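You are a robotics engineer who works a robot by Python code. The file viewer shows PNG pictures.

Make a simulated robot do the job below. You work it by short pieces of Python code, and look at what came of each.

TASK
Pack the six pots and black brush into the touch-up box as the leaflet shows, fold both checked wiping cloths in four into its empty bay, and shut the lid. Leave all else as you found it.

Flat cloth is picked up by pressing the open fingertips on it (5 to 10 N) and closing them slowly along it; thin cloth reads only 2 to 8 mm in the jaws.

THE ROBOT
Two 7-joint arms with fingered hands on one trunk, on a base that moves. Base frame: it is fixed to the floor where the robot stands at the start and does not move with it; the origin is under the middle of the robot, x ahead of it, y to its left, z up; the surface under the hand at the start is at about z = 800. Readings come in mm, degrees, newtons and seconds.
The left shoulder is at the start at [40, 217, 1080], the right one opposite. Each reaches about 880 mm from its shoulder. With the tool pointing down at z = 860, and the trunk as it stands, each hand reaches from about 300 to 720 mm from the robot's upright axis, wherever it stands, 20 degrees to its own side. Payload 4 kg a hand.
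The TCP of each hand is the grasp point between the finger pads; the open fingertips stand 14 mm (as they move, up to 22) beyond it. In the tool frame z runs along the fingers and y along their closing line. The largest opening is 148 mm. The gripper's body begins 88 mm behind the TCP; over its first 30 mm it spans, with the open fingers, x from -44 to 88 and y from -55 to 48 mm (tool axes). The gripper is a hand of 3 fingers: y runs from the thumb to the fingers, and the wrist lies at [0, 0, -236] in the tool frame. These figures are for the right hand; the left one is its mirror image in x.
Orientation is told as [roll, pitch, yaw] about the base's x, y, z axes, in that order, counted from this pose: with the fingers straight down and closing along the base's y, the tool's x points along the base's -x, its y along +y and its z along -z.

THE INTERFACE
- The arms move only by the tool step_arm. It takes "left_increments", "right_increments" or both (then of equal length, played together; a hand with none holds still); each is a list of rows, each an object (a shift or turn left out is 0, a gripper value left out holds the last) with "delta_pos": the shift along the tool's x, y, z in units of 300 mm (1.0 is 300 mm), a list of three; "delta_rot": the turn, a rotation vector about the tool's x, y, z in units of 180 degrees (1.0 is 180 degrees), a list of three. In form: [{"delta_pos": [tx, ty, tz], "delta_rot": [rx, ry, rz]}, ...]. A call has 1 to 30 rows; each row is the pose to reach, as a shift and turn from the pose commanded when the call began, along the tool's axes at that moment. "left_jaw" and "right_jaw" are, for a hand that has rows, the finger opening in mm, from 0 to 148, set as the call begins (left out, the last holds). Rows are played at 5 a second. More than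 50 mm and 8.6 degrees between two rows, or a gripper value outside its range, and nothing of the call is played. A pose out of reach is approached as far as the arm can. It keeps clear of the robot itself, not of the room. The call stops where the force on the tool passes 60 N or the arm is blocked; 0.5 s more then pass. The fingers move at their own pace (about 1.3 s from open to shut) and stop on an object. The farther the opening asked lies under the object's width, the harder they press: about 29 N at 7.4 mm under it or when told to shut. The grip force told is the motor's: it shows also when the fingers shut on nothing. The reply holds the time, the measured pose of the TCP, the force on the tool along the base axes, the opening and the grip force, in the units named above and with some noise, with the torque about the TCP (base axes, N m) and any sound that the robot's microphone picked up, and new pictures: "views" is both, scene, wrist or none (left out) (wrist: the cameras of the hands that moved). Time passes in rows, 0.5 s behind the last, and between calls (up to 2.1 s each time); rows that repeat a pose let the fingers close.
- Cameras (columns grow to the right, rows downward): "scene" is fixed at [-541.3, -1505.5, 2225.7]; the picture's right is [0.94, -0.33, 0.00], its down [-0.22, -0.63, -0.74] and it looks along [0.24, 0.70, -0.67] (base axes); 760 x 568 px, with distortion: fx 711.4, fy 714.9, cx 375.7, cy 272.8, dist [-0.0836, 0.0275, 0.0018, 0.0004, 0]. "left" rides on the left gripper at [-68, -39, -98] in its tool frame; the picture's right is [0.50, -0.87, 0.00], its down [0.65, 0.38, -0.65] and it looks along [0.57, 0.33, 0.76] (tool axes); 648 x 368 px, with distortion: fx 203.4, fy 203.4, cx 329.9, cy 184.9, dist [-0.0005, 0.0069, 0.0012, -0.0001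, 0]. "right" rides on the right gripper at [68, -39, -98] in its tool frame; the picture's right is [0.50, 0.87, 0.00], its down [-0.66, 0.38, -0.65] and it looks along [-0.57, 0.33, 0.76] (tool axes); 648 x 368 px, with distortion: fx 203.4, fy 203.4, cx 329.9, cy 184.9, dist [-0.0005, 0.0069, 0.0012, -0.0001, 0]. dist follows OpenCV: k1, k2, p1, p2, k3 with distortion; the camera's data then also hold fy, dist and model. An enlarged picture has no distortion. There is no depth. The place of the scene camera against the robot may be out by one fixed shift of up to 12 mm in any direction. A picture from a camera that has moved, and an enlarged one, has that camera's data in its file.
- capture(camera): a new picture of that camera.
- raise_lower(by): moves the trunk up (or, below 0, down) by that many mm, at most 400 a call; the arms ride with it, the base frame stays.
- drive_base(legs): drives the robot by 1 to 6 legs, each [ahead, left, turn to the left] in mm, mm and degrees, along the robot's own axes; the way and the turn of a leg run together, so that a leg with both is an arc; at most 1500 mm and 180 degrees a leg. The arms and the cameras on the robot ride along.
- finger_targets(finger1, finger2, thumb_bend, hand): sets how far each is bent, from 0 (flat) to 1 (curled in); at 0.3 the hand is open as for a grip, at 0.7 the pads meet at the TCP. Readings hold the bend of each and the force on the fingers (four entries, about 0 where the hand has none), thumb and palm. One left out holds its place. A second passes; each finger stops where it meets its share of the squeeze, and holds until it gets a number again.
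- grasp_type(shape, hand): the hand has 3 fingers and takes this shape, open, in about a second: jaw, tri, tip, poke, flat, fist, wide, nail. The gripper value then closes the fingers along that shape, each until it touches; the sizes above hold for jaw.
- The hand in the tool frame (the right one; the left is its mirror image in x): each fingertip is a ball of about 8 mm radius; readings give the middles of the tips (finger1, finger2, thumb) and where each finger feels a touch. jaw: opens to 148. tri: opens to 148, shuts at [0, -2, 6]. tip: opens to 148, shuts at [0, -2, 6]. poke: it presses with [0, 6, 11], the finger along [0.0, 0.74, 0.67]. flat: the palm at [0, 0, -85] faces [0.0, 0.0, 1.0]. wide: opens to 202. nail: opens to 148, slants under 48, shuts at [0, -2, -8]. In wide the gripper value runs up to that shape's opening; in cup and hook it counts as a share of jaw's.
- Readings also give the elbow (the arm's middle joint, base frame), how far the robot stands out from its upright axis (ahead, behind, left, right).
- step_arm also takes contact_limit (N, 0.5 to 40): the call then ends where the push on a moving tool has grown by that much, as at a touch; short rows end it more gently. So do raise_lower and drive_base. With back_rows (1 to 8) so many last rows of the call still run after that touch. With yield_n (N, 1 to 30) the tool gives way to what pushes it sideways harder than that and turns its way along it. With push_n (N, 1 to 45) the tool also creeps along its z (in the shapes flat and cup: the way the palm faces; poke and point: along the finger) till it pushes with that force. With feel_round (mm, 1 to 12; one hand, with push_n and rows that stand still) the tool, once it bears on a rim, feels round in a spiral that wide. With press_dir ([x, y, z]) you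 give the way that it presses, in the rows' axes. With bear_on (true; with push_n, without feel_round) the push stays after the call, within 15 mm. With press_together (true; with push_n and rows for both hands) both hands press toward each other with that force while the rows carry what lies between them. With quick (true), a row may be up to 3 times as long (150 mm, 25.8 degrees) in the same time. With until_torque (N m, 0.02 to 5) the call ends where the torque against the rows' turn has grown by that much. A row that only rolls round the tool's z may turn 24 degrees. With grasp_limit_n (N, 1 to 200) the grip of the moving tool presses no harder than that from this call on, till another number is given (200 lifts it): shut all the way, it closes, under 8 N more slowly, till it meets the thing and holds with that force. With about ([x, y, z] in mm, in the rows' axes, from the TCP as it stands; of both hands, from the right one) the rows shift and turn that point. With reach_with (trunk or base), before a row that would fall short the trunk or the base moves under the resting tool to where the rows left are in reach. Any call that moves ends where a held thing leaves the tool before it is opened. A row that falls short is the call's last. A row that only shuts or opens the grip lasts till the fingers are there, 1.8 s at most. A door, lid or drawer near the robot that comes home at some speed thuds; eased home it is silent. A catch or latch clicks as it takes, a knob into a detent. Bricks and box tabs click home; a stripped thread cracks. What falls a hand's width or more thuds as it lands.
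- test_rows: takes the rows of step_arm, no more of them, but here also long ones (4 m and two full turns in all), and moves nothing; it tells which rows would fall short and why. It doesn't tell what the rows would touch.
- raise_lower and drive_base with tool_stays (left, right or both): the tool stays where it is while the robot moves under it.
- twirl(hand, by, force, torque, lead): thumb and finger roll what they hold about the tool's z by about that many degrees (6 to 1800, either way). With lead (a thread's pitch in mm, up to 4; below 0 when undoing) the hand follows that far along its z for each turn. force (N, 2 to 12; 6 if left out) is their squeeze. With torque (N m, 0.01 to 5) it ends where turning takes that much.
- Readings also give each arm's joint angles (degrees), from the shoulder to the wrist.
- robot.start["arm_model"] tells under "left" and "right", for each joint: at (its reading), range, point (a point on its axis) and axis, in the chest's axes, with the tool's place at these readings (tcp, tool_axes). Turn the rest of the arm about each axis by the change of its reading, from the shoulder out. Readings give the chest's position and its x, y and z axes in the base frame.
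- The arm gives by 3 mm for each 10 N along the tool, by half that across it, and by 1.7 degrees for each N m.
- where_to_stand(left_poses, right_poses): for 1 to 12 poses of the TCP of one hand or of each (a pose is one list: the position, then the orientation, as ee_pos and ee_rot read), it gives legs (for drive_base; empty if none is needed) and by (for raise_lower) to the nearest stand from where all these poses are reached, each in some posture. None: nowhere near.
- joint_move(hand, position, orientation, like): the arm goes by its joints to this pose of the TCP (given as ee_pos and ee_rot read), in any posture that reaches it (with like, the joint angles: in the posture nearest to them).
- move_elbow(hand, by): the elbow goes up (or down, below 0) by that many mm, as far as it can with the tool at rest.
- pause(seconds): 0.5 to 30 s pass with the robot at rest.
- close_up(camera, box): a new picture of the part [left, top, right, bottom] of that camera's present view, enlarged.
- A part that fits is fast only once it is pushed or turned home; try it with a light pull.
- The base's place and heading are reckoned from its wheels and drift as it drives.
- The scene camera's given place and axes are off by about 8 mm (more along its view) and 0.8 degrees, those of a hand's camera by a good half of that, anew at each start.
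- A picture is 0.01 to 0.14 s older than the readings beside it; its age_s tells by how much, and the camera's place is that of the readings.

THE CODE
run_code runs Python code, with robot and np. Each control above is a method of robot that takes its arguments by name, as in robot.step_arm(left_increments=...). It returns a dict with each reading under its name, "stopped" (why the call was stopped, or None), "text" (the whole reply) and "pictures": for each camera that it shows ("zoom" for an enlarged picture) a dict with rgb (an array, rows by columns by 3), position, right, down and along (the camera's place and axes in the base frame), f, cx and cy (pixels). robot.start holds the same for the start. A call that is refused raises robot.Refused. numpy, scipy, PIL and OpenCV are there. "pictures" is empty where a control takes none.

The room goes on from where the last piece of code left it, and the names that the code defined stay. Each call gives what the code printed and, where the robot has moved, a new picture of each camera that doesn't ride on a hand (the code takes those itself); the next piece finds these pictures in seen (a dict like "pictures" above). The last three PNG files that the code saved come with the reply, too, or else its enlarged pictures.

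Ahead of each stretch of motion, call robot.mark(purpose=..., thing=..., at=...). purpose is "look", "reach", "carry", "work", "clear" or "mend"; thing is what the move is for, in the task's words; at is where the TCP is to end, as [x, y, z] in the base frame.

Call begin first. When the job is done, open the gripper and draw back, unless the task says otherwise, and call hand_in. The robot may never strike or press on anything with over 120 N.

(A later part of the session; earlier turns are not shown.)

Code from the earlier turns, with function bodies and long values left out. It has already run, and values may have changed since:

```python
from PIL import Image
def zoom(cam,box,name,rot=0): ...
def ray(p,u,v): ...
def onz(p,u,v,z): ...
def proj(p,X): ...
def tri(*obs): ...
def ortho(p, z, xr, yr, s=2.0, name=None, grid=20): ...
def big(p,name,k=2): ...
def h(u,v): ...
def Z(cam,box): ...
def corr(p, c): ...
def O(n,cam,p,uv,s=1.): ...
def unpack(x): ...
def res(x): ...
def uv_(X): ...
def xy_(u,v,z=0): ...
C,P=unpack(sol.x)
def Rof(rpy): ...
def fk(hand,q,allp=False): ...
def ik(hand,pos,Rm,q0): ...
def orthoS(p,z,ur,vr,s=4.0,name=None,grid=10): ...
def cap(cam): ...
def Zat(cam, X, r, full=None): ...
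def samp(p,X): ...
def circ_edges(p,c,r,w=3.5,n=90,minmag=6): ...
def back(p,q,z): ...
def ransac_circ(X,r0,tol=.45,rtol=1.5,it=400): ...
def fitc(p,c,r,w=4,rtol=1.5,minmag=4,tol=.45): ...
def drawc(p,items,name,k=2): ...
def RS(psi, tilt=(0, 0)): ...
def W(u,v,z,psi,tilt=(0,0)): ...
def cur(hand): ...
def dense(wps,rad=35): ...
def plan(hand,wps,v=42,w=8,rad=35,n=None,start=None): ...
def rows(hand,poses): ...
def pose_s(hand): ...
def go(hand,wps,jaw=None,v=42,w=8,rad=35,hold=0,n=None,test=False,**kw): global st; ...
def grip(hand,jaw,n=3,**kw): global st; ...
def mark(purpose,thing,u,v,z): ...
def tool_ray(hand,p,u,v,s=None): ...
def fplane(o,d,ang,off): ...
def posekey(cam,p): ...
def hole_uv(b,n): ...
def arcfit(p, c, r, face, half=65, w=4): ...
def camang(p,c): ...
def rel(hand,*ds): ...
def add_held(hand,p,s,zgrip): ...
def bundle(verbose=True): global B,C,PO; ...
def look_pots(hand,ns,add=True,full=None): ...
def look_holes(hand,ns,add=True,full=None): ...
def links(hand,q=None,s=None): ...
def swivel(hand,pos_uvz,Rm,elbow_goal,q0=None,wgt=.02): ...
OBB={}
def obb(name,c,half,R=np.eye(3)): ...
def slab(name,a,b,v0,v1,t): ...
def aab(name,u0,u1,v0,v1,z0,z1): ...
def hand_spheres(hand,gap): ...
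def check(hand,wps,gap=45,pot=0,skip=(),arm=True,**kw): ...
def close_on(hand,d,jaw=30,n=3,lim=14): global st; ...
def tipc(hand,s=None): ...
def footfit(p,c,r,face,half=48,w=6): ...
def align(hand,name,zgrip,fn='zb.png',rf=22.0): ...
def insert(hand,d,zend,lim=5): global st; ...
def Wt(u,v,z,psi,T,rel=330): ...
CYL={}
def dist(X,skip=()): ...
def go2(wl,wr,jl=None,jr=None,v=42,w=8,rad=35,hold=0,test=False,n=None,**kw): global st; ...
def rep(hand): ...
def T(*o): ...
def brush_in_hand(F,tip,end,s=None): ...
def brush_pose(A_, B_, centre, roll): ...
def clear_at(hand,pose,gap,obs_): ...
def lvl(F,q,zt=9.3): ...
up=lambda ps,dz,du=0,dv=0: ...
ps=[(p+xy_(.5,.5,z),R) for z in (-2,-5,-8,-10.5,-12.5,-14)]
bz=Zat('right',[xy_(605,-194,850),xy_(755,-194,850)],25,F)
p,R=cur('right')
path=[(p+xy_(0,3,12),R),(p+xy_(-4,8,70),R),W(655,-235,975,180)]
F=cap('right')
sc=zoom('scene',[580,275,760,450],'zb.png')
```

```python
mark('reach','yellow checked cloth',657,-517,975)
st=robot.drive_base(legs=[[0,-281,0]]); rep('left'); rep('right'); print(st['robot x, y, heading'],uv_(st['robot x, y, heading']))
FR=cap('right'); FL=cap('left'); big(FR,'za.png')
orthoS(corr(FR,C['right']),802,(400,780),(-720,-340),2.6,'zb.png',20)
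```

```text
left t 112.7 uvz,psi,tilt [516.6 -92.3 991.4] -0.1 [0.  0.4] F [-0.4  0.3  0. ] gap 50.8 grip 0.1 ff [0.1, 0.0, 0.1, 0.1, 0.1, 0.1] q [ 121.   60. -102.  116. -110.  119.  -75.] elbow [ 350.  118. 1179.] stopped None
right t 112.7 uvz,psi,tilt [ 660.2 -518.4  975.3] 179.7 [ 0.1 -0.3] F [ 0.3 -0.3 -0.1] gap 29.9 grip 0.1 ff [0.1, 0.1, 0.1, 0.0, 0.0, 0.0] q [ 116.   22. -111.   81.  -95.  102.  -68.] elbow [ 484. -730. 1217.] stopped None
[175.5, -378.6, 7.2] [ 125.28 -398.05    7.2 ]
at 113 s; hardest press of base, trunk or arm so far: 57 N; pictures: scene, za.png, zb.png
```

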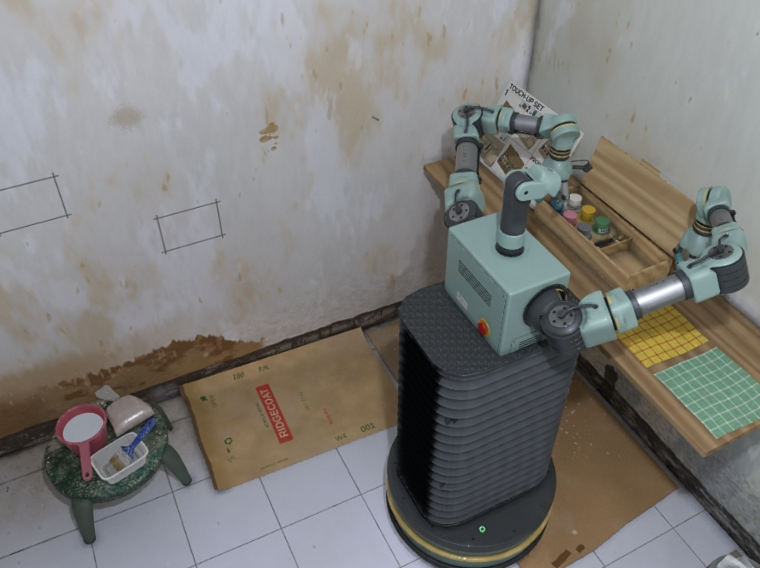

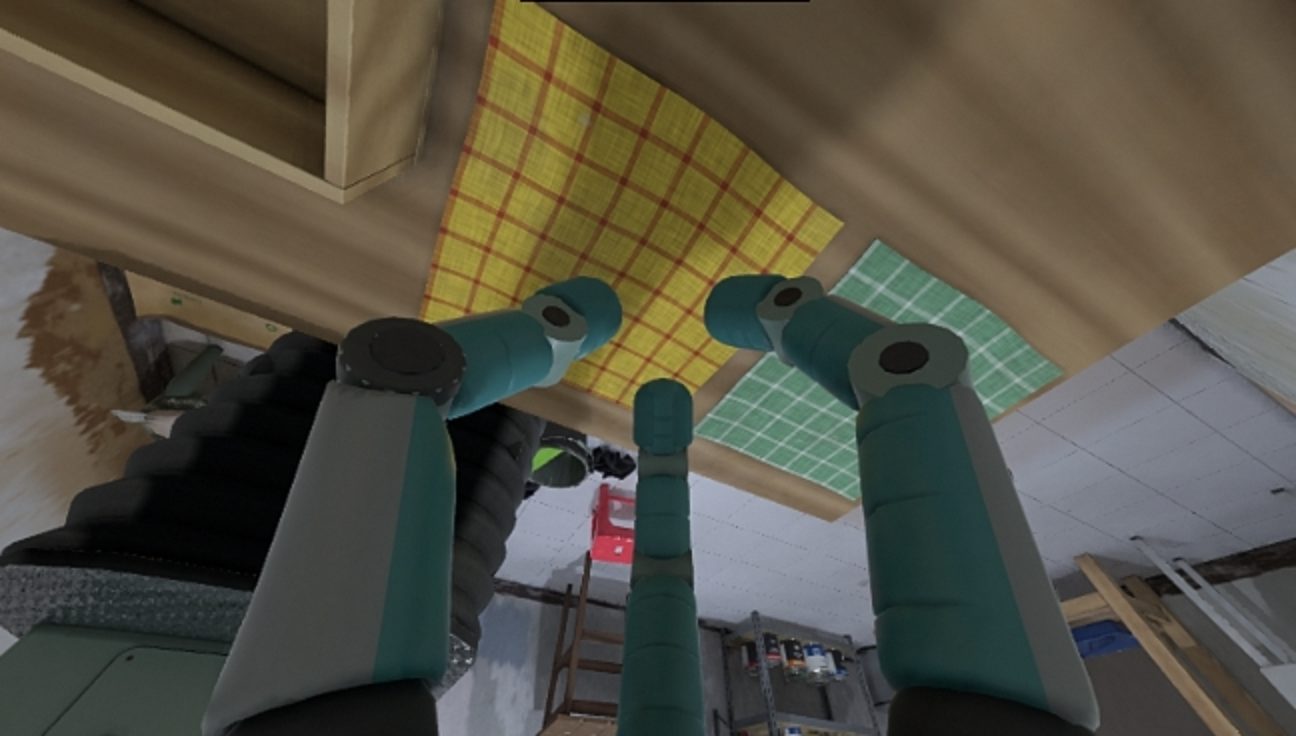

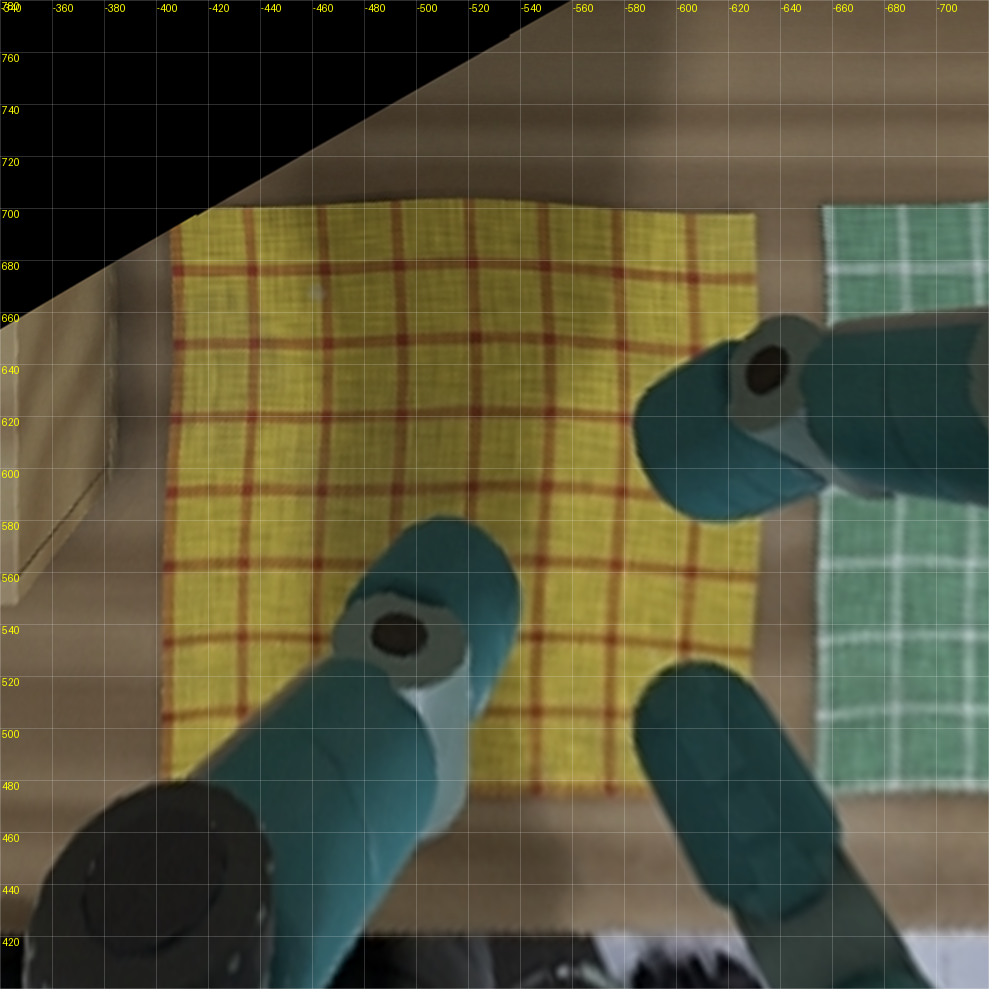

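```python
Fc=corr(FR,C['right'])
print('FR top',uv_(onz(Fc,*h(343,204),877)),'FR bottom',uv_(onz(Fc,*h(418,160),800)),'inner',uv_(onz(Fc,*h(325,180),877)),'right wall top',uv_(onz(Fc,*h(354,2),877)),'front wall top',uv_(onz(Fc,*h(2,53),877)))
Fo=corr(F,C['right']); print('before: FR top',uv_(onz(Fo,*h(806,419),877)),'BR top',uv_(onz(Fo,*h(1085,178),877)),uv_(onz(Fo,*h(1058,186),877)), 'bay floor BR',uv_(onz(Fo,*h(962,155),806)))
Flc=corr(FL,C['left']); print('shelf edge by left cam'); big(FL,'zc.png')
cz=Z('right',[200,0,430,140]); big(cz,'za.png')
orthoS(corr(cz,C['right']),803,(560,720),(-650,-390),5,'zb.png',20)
```

```text
FR top [ 598.21 -384.82  877.  ] FR bottom [ 597.89 -383.13  800.  ] inner [ 605.73 -377.5   877.  ] right wall top [ 676.1  -384.94  877.  ] front wall top [ 595.71 -280.37  877.  ]
before: FR top [ 594.11 -380.7   877.  ] BR top [ 766.72 -376.35  877.  ] [ 759.48 -370.07  877.  ] bay floor BR [ 756.51 -371.68  806.  ]
shelf edge by left cam
at 113 s; hardest press of base, trunk or arm so far: 57 N; pictures: zc.png, za.png, zb.png
```

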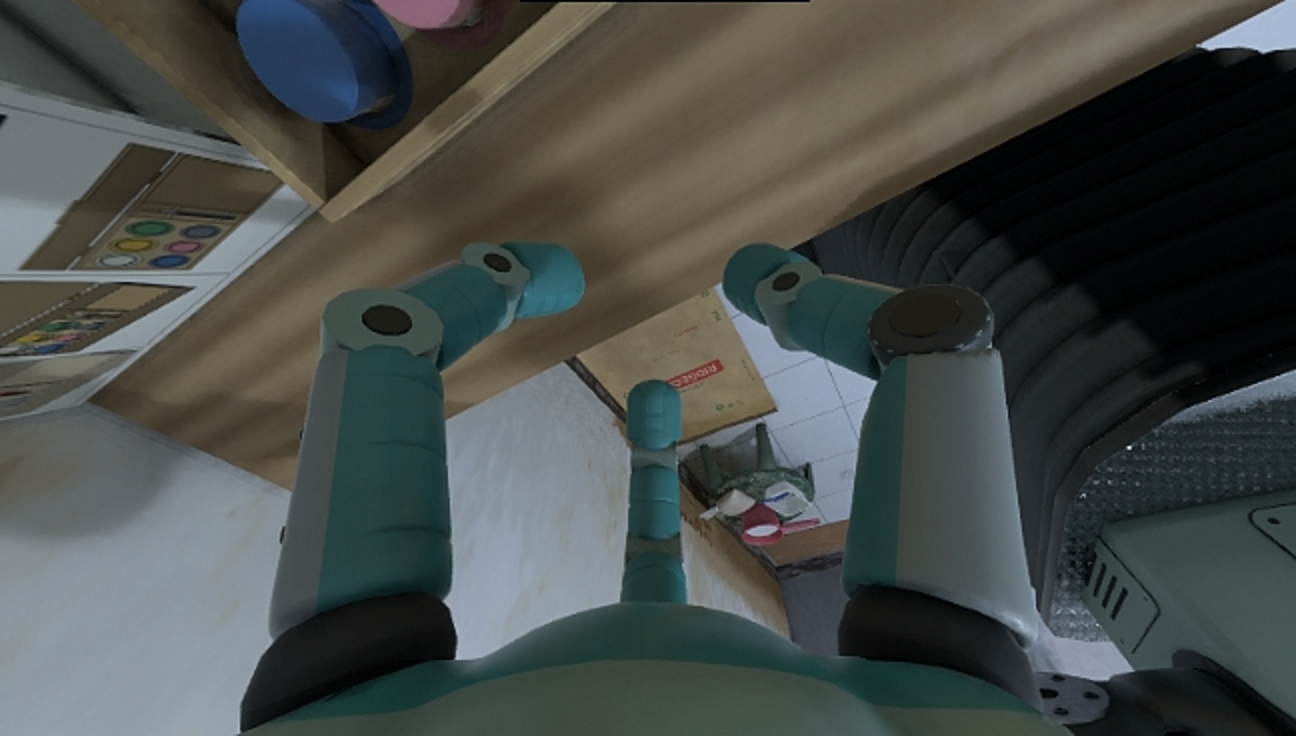

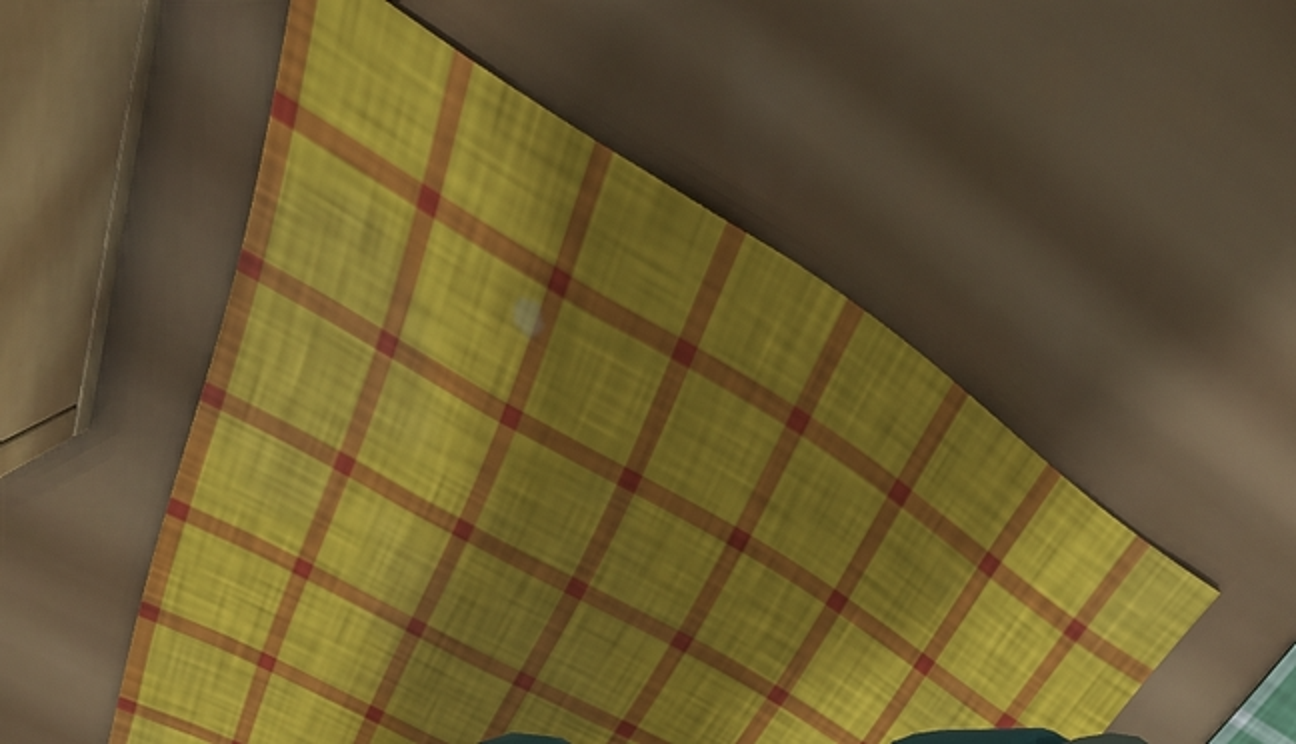

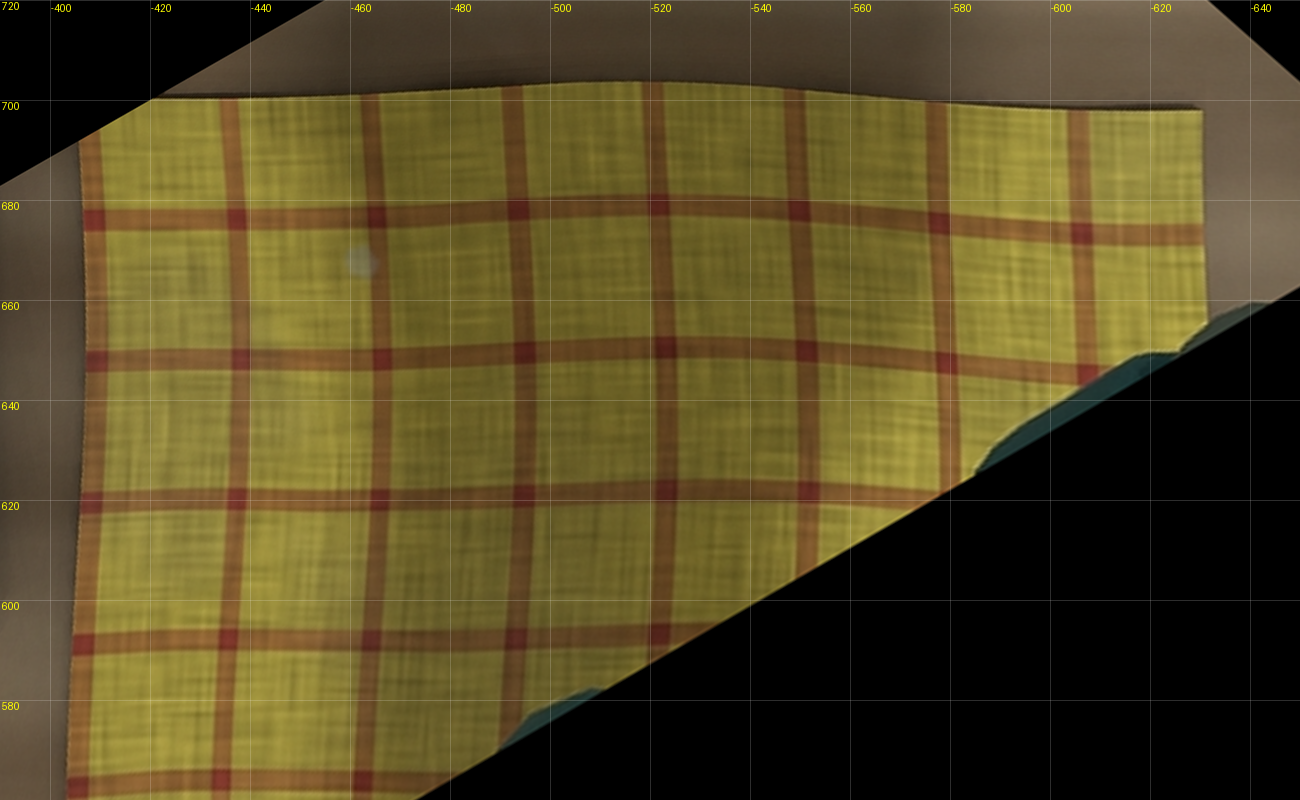

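```python
def shift_world(du,dv):
    for n in OBB: OBB[n][0][:2]+=(du,dv)
    for n in CYL: CYL[n]=(CYL[n][0]+[du,dv],CYL[n][1])
shift_world(4,-1)
pl=[W(490,-400,950,20),W(474.5,-515.5,858,30)]
pr=[W(699.5,-518.5,858,210)]
check('left',pl,gap=50,skip=('shelf',),rad=60); check('right',pr,gap=50,skip=('shelf',))
go2(pl+[W(474.5,-515.5,816,30)],pr+[W(699.5,-518.5,816,210)],rad=60,test=True)
```

```text
13 rows; []
 q min [ 106.   -6. -103.  102. -107.   86.  -68.    0.] 
 q max [ 123.   58. -103.  124.  -92.  117.   20.    0.] 
 q end [ 106.   -6. -103.  102. -102.   86.   20.    0.] elbow [ 515. -250. 1169.]
6 rows; []
 q min [  99.   22. -103.   77. -110.   99.  -97.    0.] 
 q max [ 111.   24. -103.   84. -104.  107.  -70.    0.] 
 q end [  99.   22. -103.   77. -110.   99.  -97.    0.] elbow [ 512. -723. 1125.]
14 every row is in reach
left fingertips at the last pose, as now bent (base frame): [[549.0, -421.0, 808.0], [504.0, -455.0, 808.0], [556.0, -476.0, 808.0]]
right fingertips at the last pose, as now bent (base frame): [[782.0, -423.0, 810.0], [751.0, -447.0, 810.0], [746.0, -408.0, 810.0]]
at 113 s; hardest press of base, trunk or arm so far: 57 N; pictures: scene
```

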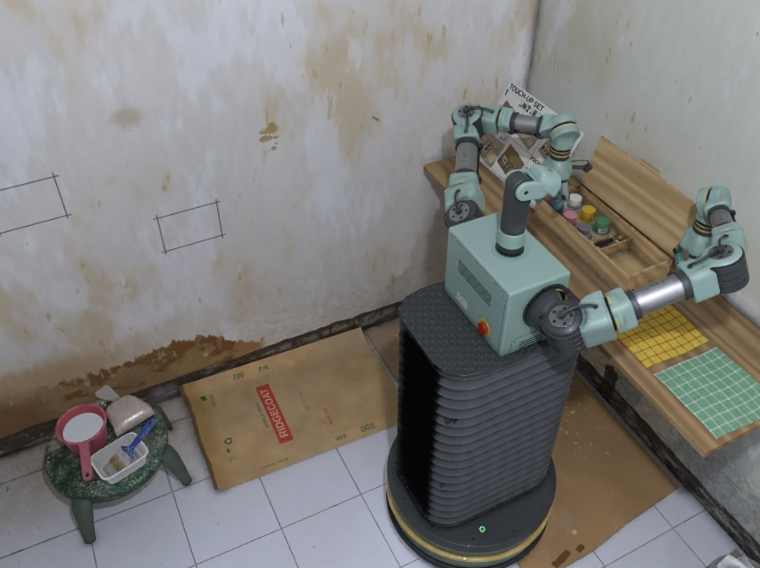

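```python
mark('reach','yellow checked cloth',699.5,-518.5,815)
pl=[W(490,-400,950,20),W(474.5,-515.5,845,30)]; pr=[W(699.5,-518.5,845,210)]
go2(pl,pr,jl=50,jr=50,rad=60,hold=1)
FR=cap('right'); FL=cap('left')
def pair(name,a,b):
    W_=a.width+b.width; I=Image.new('RGB',(W_,max(a.height,b.height))); I.paste(a,(0,0)); I.paste(b,(a.width,0)); I.save(name)
pair('za.png',orthoS(corr(FL,C['left']),802,(420,580),(-650,-390),2.6,None,20),orthoS(corr(FR,C['right']),802,(600,760),(-650,-390),2.6,None,20))
pair('zb.png',Image.fromarray(FL['rgb']),Image.fromarray(FR['rgb']))
```

```text
left t 116.4 uvz,psi,tilt [ 473.5 -514.7  842.7] 29.9 [ 0.1 -0.4] F [-0.4  0.7 -0.8] gap 50.8 grip 0.0 ff [0.1, 0.0, 0.0, 0.0, 0.1, 0.0] q [  94.   -5.  -94.  100. -118.  102.   13.] elbow [ 529. -243. 1097.] stopped None
right t 116.4 uvz,psi,tilt [ 699.1 -519.8  845.2] -150.0 [-0.1 -0.3] F [-0.5  0.1  0. ] gap 50.8 grip 0.1 ff [0.0, 0.0, 0.0, 0.0, 0.0, 0.0] q [ 102.   19. -114.   74.  -99.   89.  -96.] elbow [ 515. -708. 1138.] stopped None
at 116 s; hardest press of base, trunk or arm so far: 57 N; pictures: scene, za.png, zb.png
```

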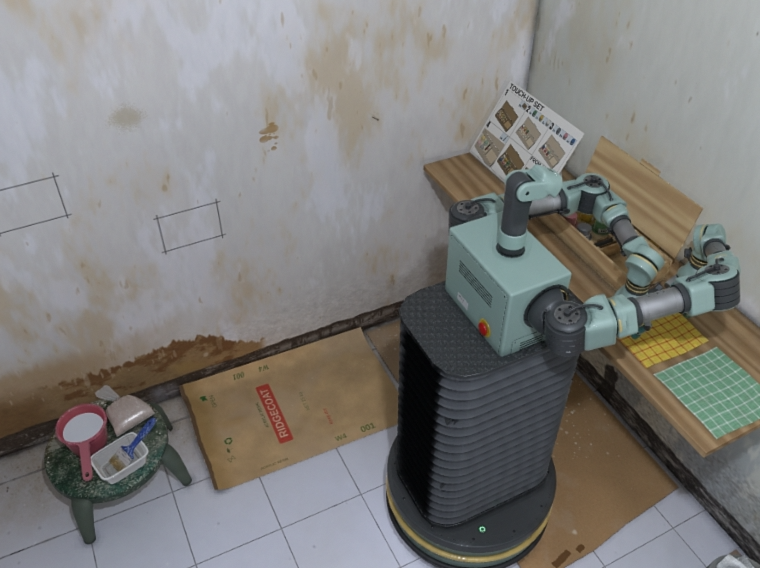

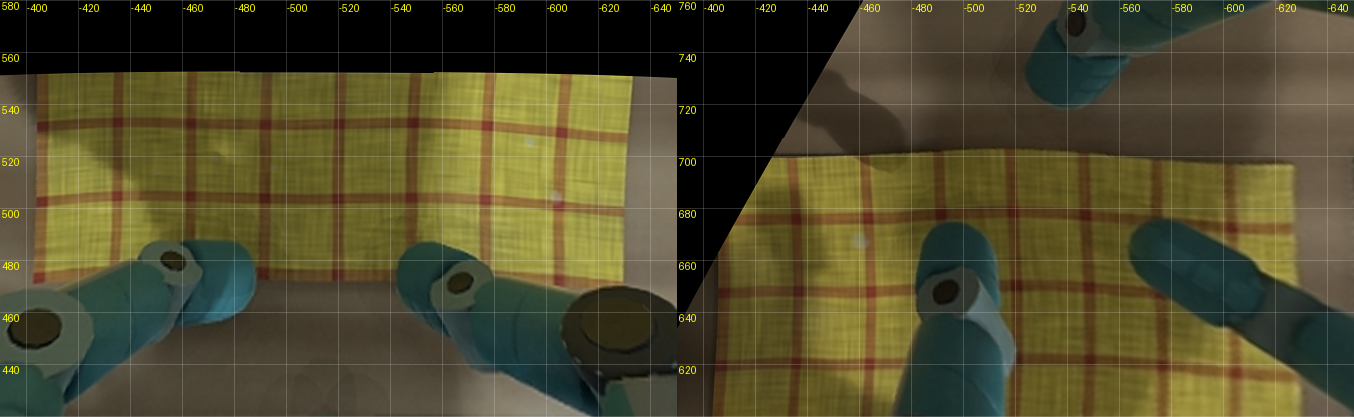

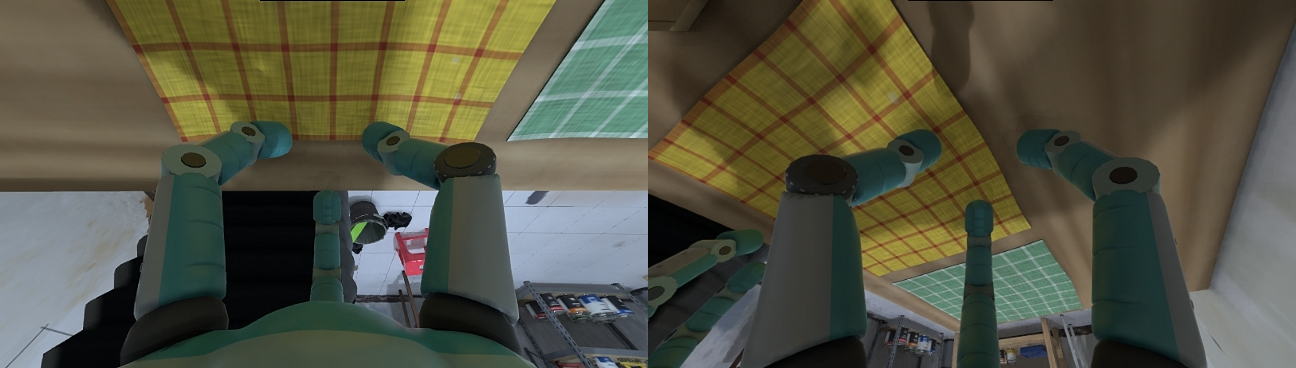

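```python
go2([W(474.5,-516.5,819,30)],[W(698.5,-517.5,819,210)],v=14)
st=robot.step_arm(left_increments=[{'delta_pos':[0,0,0]}]*4,right_increments=[{'delta_pos':[0,0,0]}]*4,push_n=7); rep('left'); rep('right')
FR=cap('right'); FL=cap('left'); pair('zb.png',Image.fromarray(FL['rgb']),Image.fromarray(FR['rgb']))
```

```text
left t 117.9 uvz,psi,tilt [ 474.4 -517.1  818. ] 29.9 [-0.2  0.1] F [-0.1 -0.2 -0.1] gap 50.8 grip 0.0 ff [0.0, 0.0, 0.0, 0.0, 0.0, 0.0] q [  91.   -5.  -96.  101. -121.  100.   14.] elbow [ 532. -238. 1084.] stopped None
right t 117.9 uvz,psi,tilt [ 696.8 -517.3  819.4] -149.9 [0.2 0. ] F [-0.1 -0.3 -0.5] gap 50.8 grip 0.0 ff [0.1, 0.1, 0.0, 0.1, 0.0, 0.0] q [ 100.   19. -114.   74. -100.   87.  -94.] elbow [ 517. -704. 1123.] stopped None
left t 119.3 uvz,psi,tilt [ 475.  -517.2  814.6] 30.0 [-0.5  0.1] F [1.1 0.6 9.4] gap 51.4 grip 0.0 ff [0.1, 2.5, 0.0, 0.0, 0.0, 0.0] q [  91.   -5.  -97.  100. -121.  100.   14.] elbow [ 527. -240. 1077.] stopped None
right t 119.3 uvz,psi,tilt [ 696.4 -518.   815. ] -149.9 [ 0.1 -0. ] F [-1.2 -1.6  9.1] gap 49.8 grip 0.1 ff [0.0, 0.1, 0.0, 0.0, 0.0, 0.0] q [  99.   18. -114.   74. -100.   87.  -95.] elbow [ 521. -706. 1120.] stopped None
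at 119 s; hardest press of base, trunk or arm so far: 57 N; pictures: scene, zb.png
```

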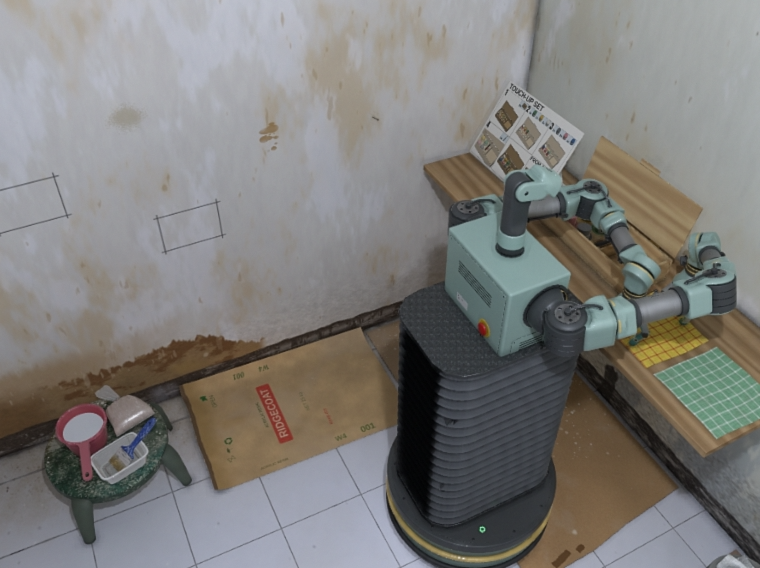

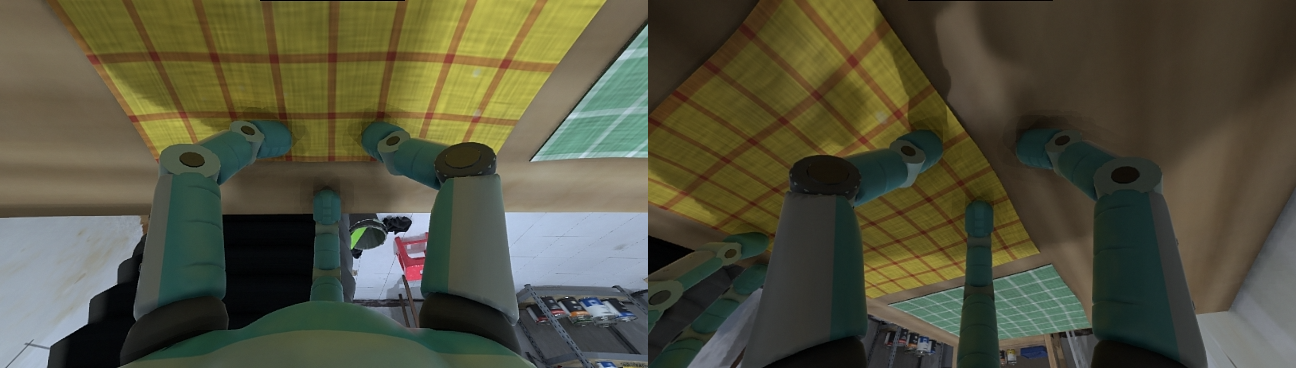

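```python
mark('work','yellow checked cloth: pinch',689,-518,815)
pL,RL=cur('left'); pR,RR=cur('right')
sh=[1.5,3,4.5,6,7,8,8,8,8,8]
st=robot.step_arm(left_increments=rows('left',[(pL+xy_(s,0,0),RL) for s in sh]),right_increments=rows('right',[(pR+xy_(-s*.85,0,0),RR) for s in sh]),left_jaw=0,right_jaw=0,push_n=7,grasp_limit_n=7.5); rep('left'); rep('right')
print(st['left_fingertips'],st['right_fingertips'])
FR=cap('right'); FL=cap('left'); big(FL,'za.png'); big(FR,'zb.png')
```

```text
left t 121.9 uvz,psi,tilt [ 482.7 -517.3  816.1] 30.0 [-0.4  0.2] F [1.  1.5 9.1] gap 0.0 grip 6.9 ff [0.0, 0.2, 0.1, 0.0, 0.1, 0.0] q [  91.   -4.  -97.   99. -120.  100.   13.] elbow [ 529. -240. 1080.] stopped None
right t 121.9 uvz,psi,tilt [ 689.8 -516.2  815.6] -150.0 [-0.1  0. ] F [-1.3 -1.   8.4] gap 0.0 grip 4.6 ff [0.5, 0.1, 0.1, 0.0, 0.0, 0.1] q [  99.   19. -114.   76. -100.   86.  -93.] elbow [ 517. -709. 1123.] stopped None
[[-8.8, 3.8, 7.0], [8.1, 4.3, 6.7], [0.0, -8.5, 7.4]] [[8.8, 4.1, 7.0], [-9.6, 4.5, 6.8], [0.7, -9.7, 6.3]]
at 122 s; hardest press of base, trunk or arm so far: 57 N; pictures: scene, za.png, zb.png
```

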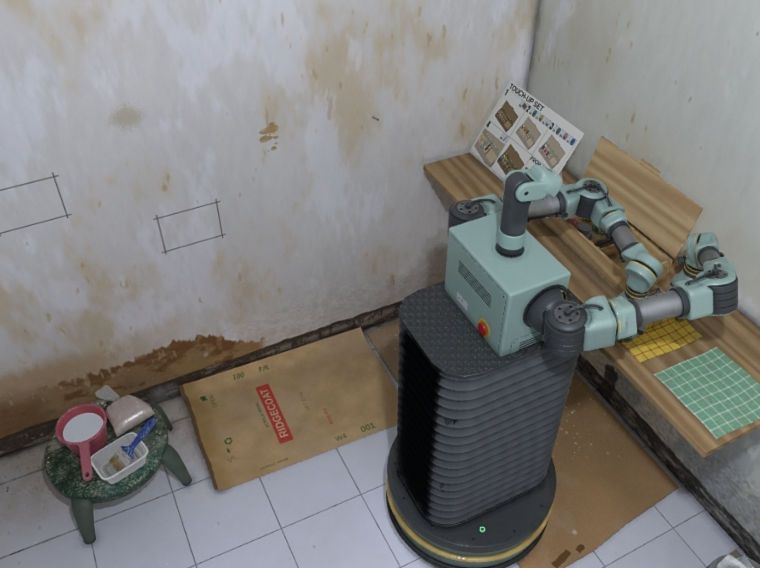

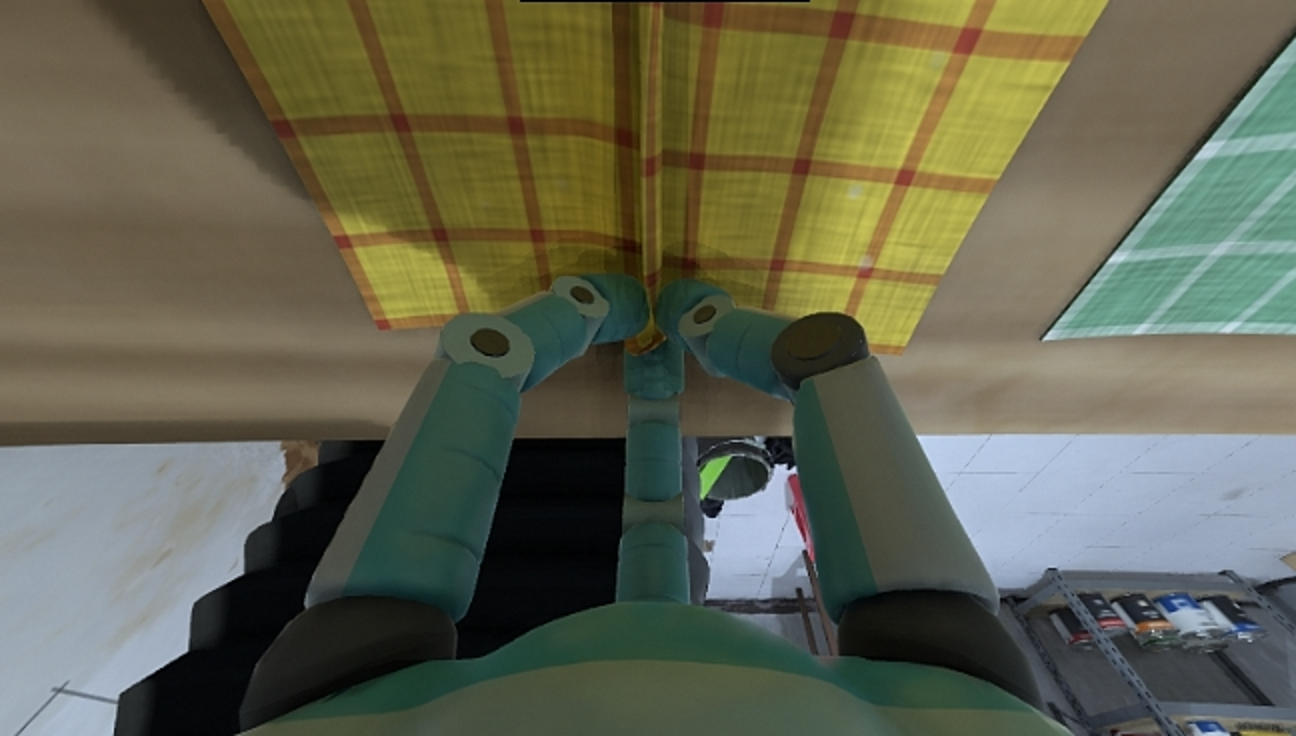

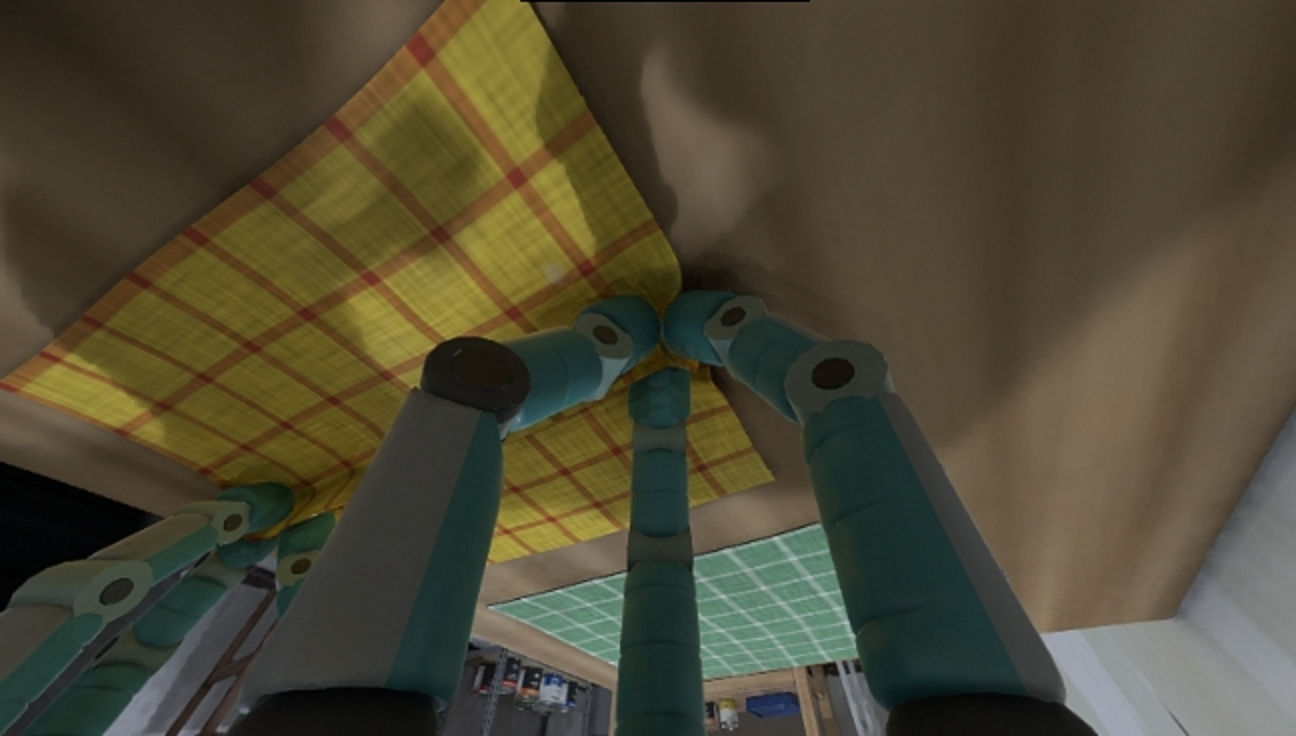

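```python
mark('work','yellow checked cloth: first fold',690,-610,930)
go2([W(482.5,-520,850,30),W(482.5,-605,930,30)],[W(690,-520,850,210),W(690,-605,930,210)],v=16,rad=30,hold=1)
FR=cap('right'); FL=cap('left'); pair('za.png',Image.fromarray(FL['rgb']),Image.fromarray(FR['rgb']))
s_=zoom('scene',[600,240,760,400],'zb.png')
```

```text
left t 125.0 uvz,psi,tilt [ 483.  -603.6  926.3] 30.0 [ 0.2 -0.3] F [1.1 0.1 0.1] gap 0.0 grip 7.6 ff [0.1, 0.0, 0.1, 0.0, 0.1, 0.0] q [ 104.  -18.  -90.   78. -110.  108.    1.] elbow [ 495. -323. 1158.] stopped None
right t 125.0 uvz,psi,tilt [ 692.9 -604.8  927.7] -150.1 [0.2 0.1] F [ 0.  -0.4 -1.1] gap 0.0 grip 7.3 ff [0.0, 0.0, 0.1, 0.0, 0.1, 0.1] q [ 112.   28. -116.   77.  -97.   97. -108.] elbow [ 479. -768. 1193.] stopped None
at 125 s; hardest press of base, trunk or arm so far: 57 N; pictures: scene, za.png, zb.png
```

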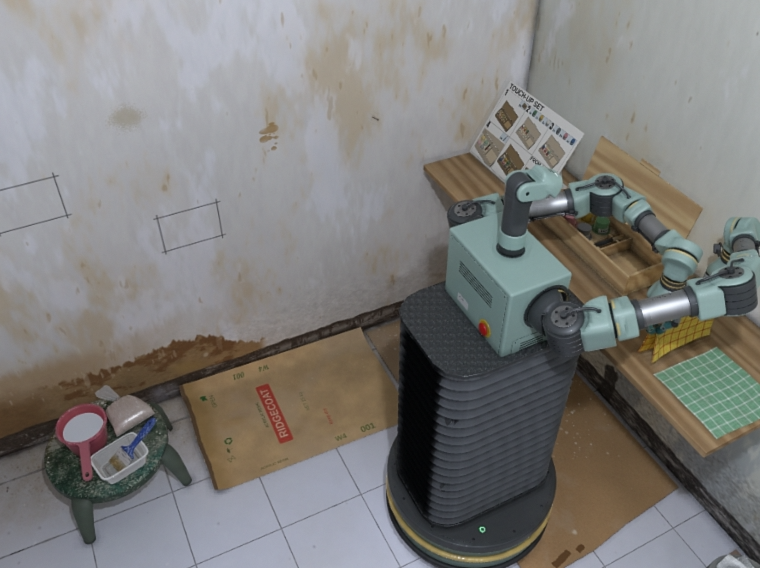

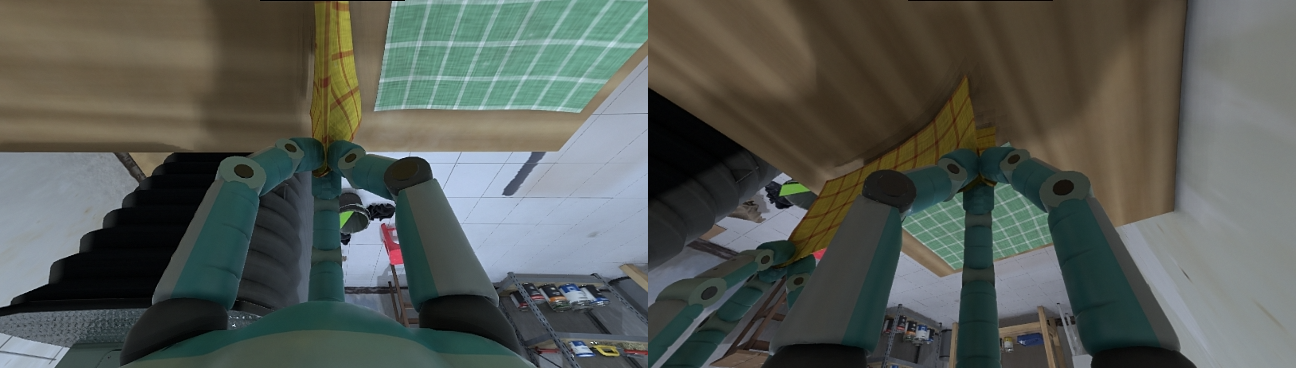

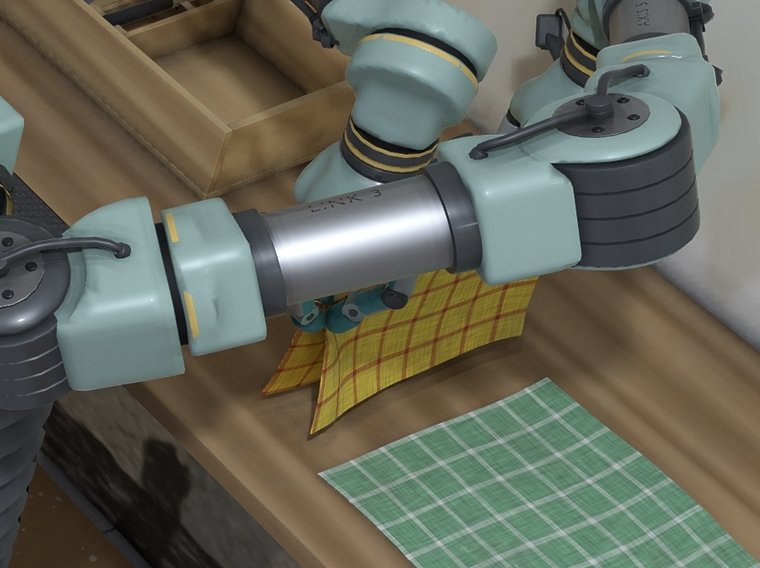

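```python
uL,uR=483.,691.
def both(seq,psl,psr,**kw):
    go2([W(uL,v,z,psl,(0,t)) for v,z,t in seq],[W(uR,v,z,psr,(0,t)) for v,z,t in seq],**kw)
both([(-598,908,0),(-566,897,0),(-535,875,0)],30,210,v=11,rad=12)
FR=cap('right'); FL=cap('left'); big(FL,'za.png'); big(FR,'zc.png')
s_=zoom('scene',[600,260,740,380],'zb.png')
```

```text
left t 130.3 uvz,psi,tilt [ 482.1 -537.4  875.3] 30.1 [0.  0.4] F [-0.   0.6 -0.2] gap 0.0 grip 8.1 ff [0.0, 0.1, 0.1, 0.1, 0.0, 0.0] q [  97.   -7.  -92.   95. -115.  103.   10.] elbow [ 523. -257. 1117.] stopped None
right t 130.3 uvz,psi,tilt [ 689.7 -536.5  874.1] -150.1 [0.1 0. ] F [ 0.1  0.4 -0.7] gap 0.0 grip 7.6 ff [0.0, 0.0, 0.0, 0.1, 0.0, 0.0] q [ 106.   22. -114.   78.  -98.   92.  -97.] elbow [ 505. -727. 1161.] stopped None
at 131 s; hardest press of base, trunk or arm so far: 57 N; pictures: scene, za.png, zc.png, zb.png
```

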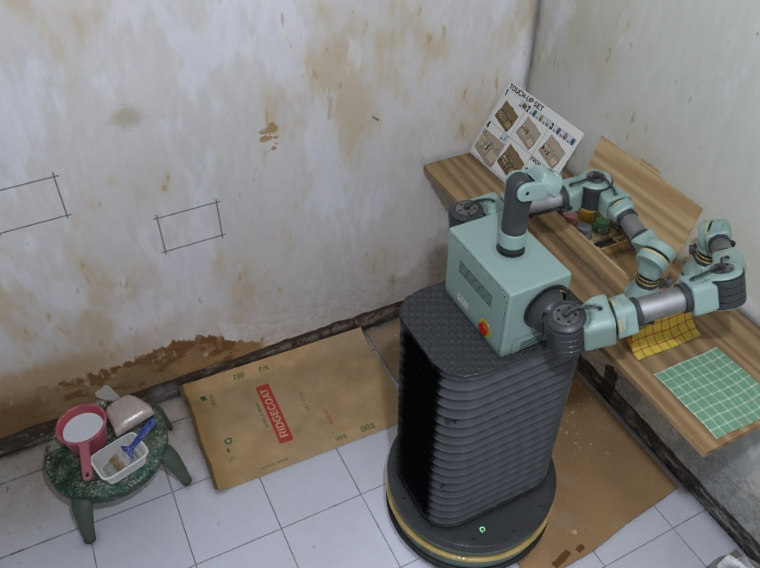

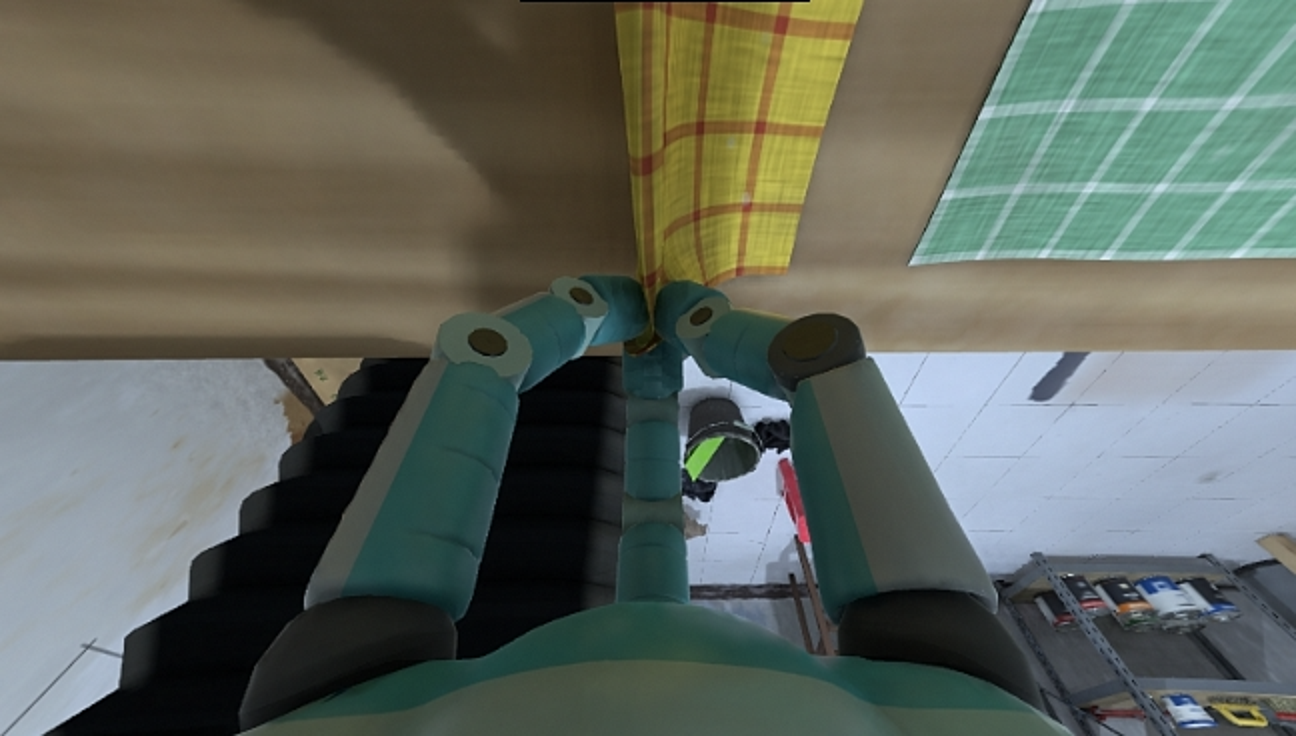

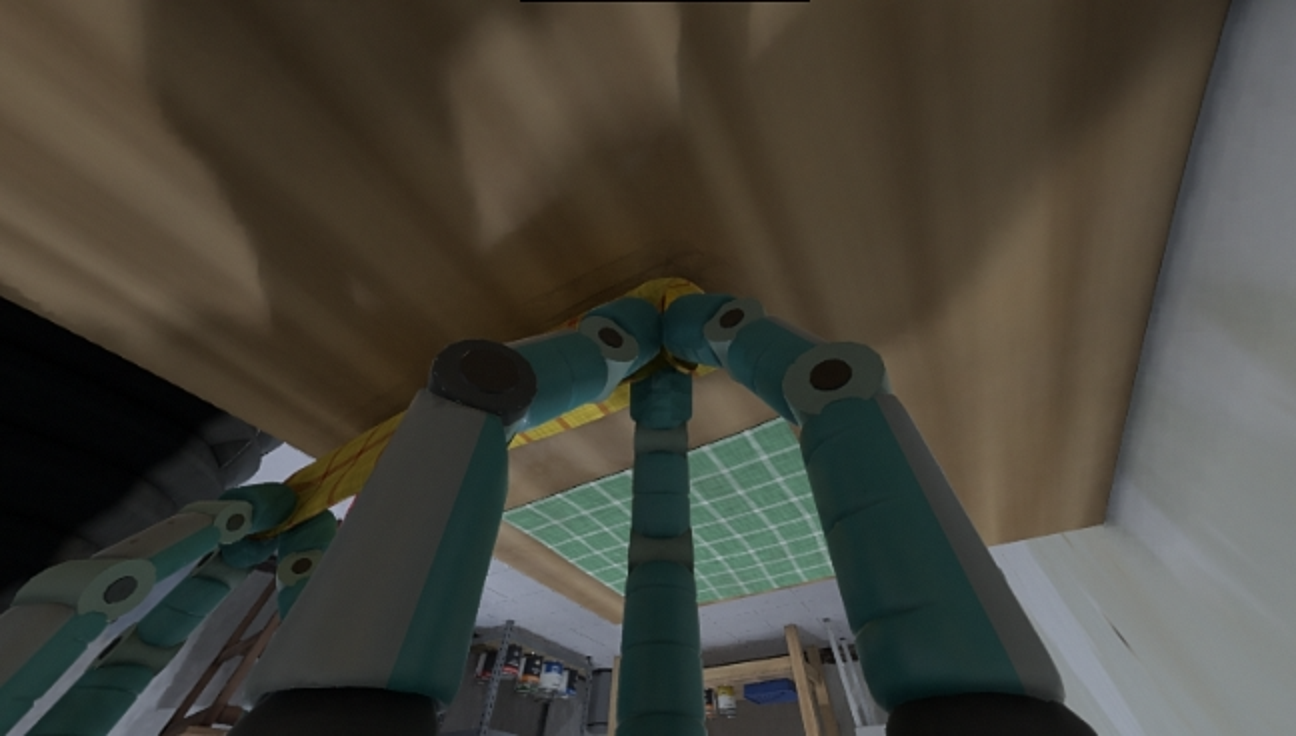

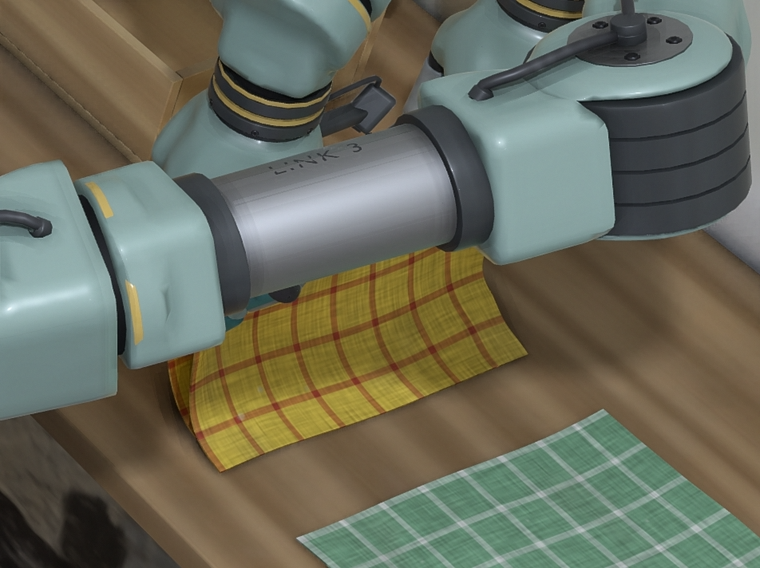

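```python
both([(-492,821,10)],30,210,v=11,hold=1)
FR=cap('right'); FL=cap('left'); big(FL,'za.png'); big(FR,'zc.png')
s_=zoom('scene',[600,260,740,380],'zb.png')
```

```text
left t 135.7 uvz,psi,tilt [ 483.9 -492.2  820.8] 30.0 [0.2 9.8] F [0.2 0.2 0.7] gap 0.0 grip 7.6 ff [0.0, 0.0, 0.1, 0.0, 0.0, 0.0] q [  88.    6.  -93.  110. -123.   93.   17.] elbow [ 534. -174. 1063.] stopped None
right t 135.7 uvz,psi,tilt [ 690.2 -492.2  821.9] -149.6 [-0.   9.9] F [ 0.7 -0.3  0.4] gap 0.0 grip 7.7 ff [0.0, 0.0, 0.0, 0.0, 0.0, 0.0] q [ 101.   10. -119.   71. -103.   93.  -92.] elbow [ 525. -651. 1138.] stopped None
at 137 s; hardest press of base, trunk or arm so far: 57 N; pictures: scene, za.png, zc.png, zb.png
```

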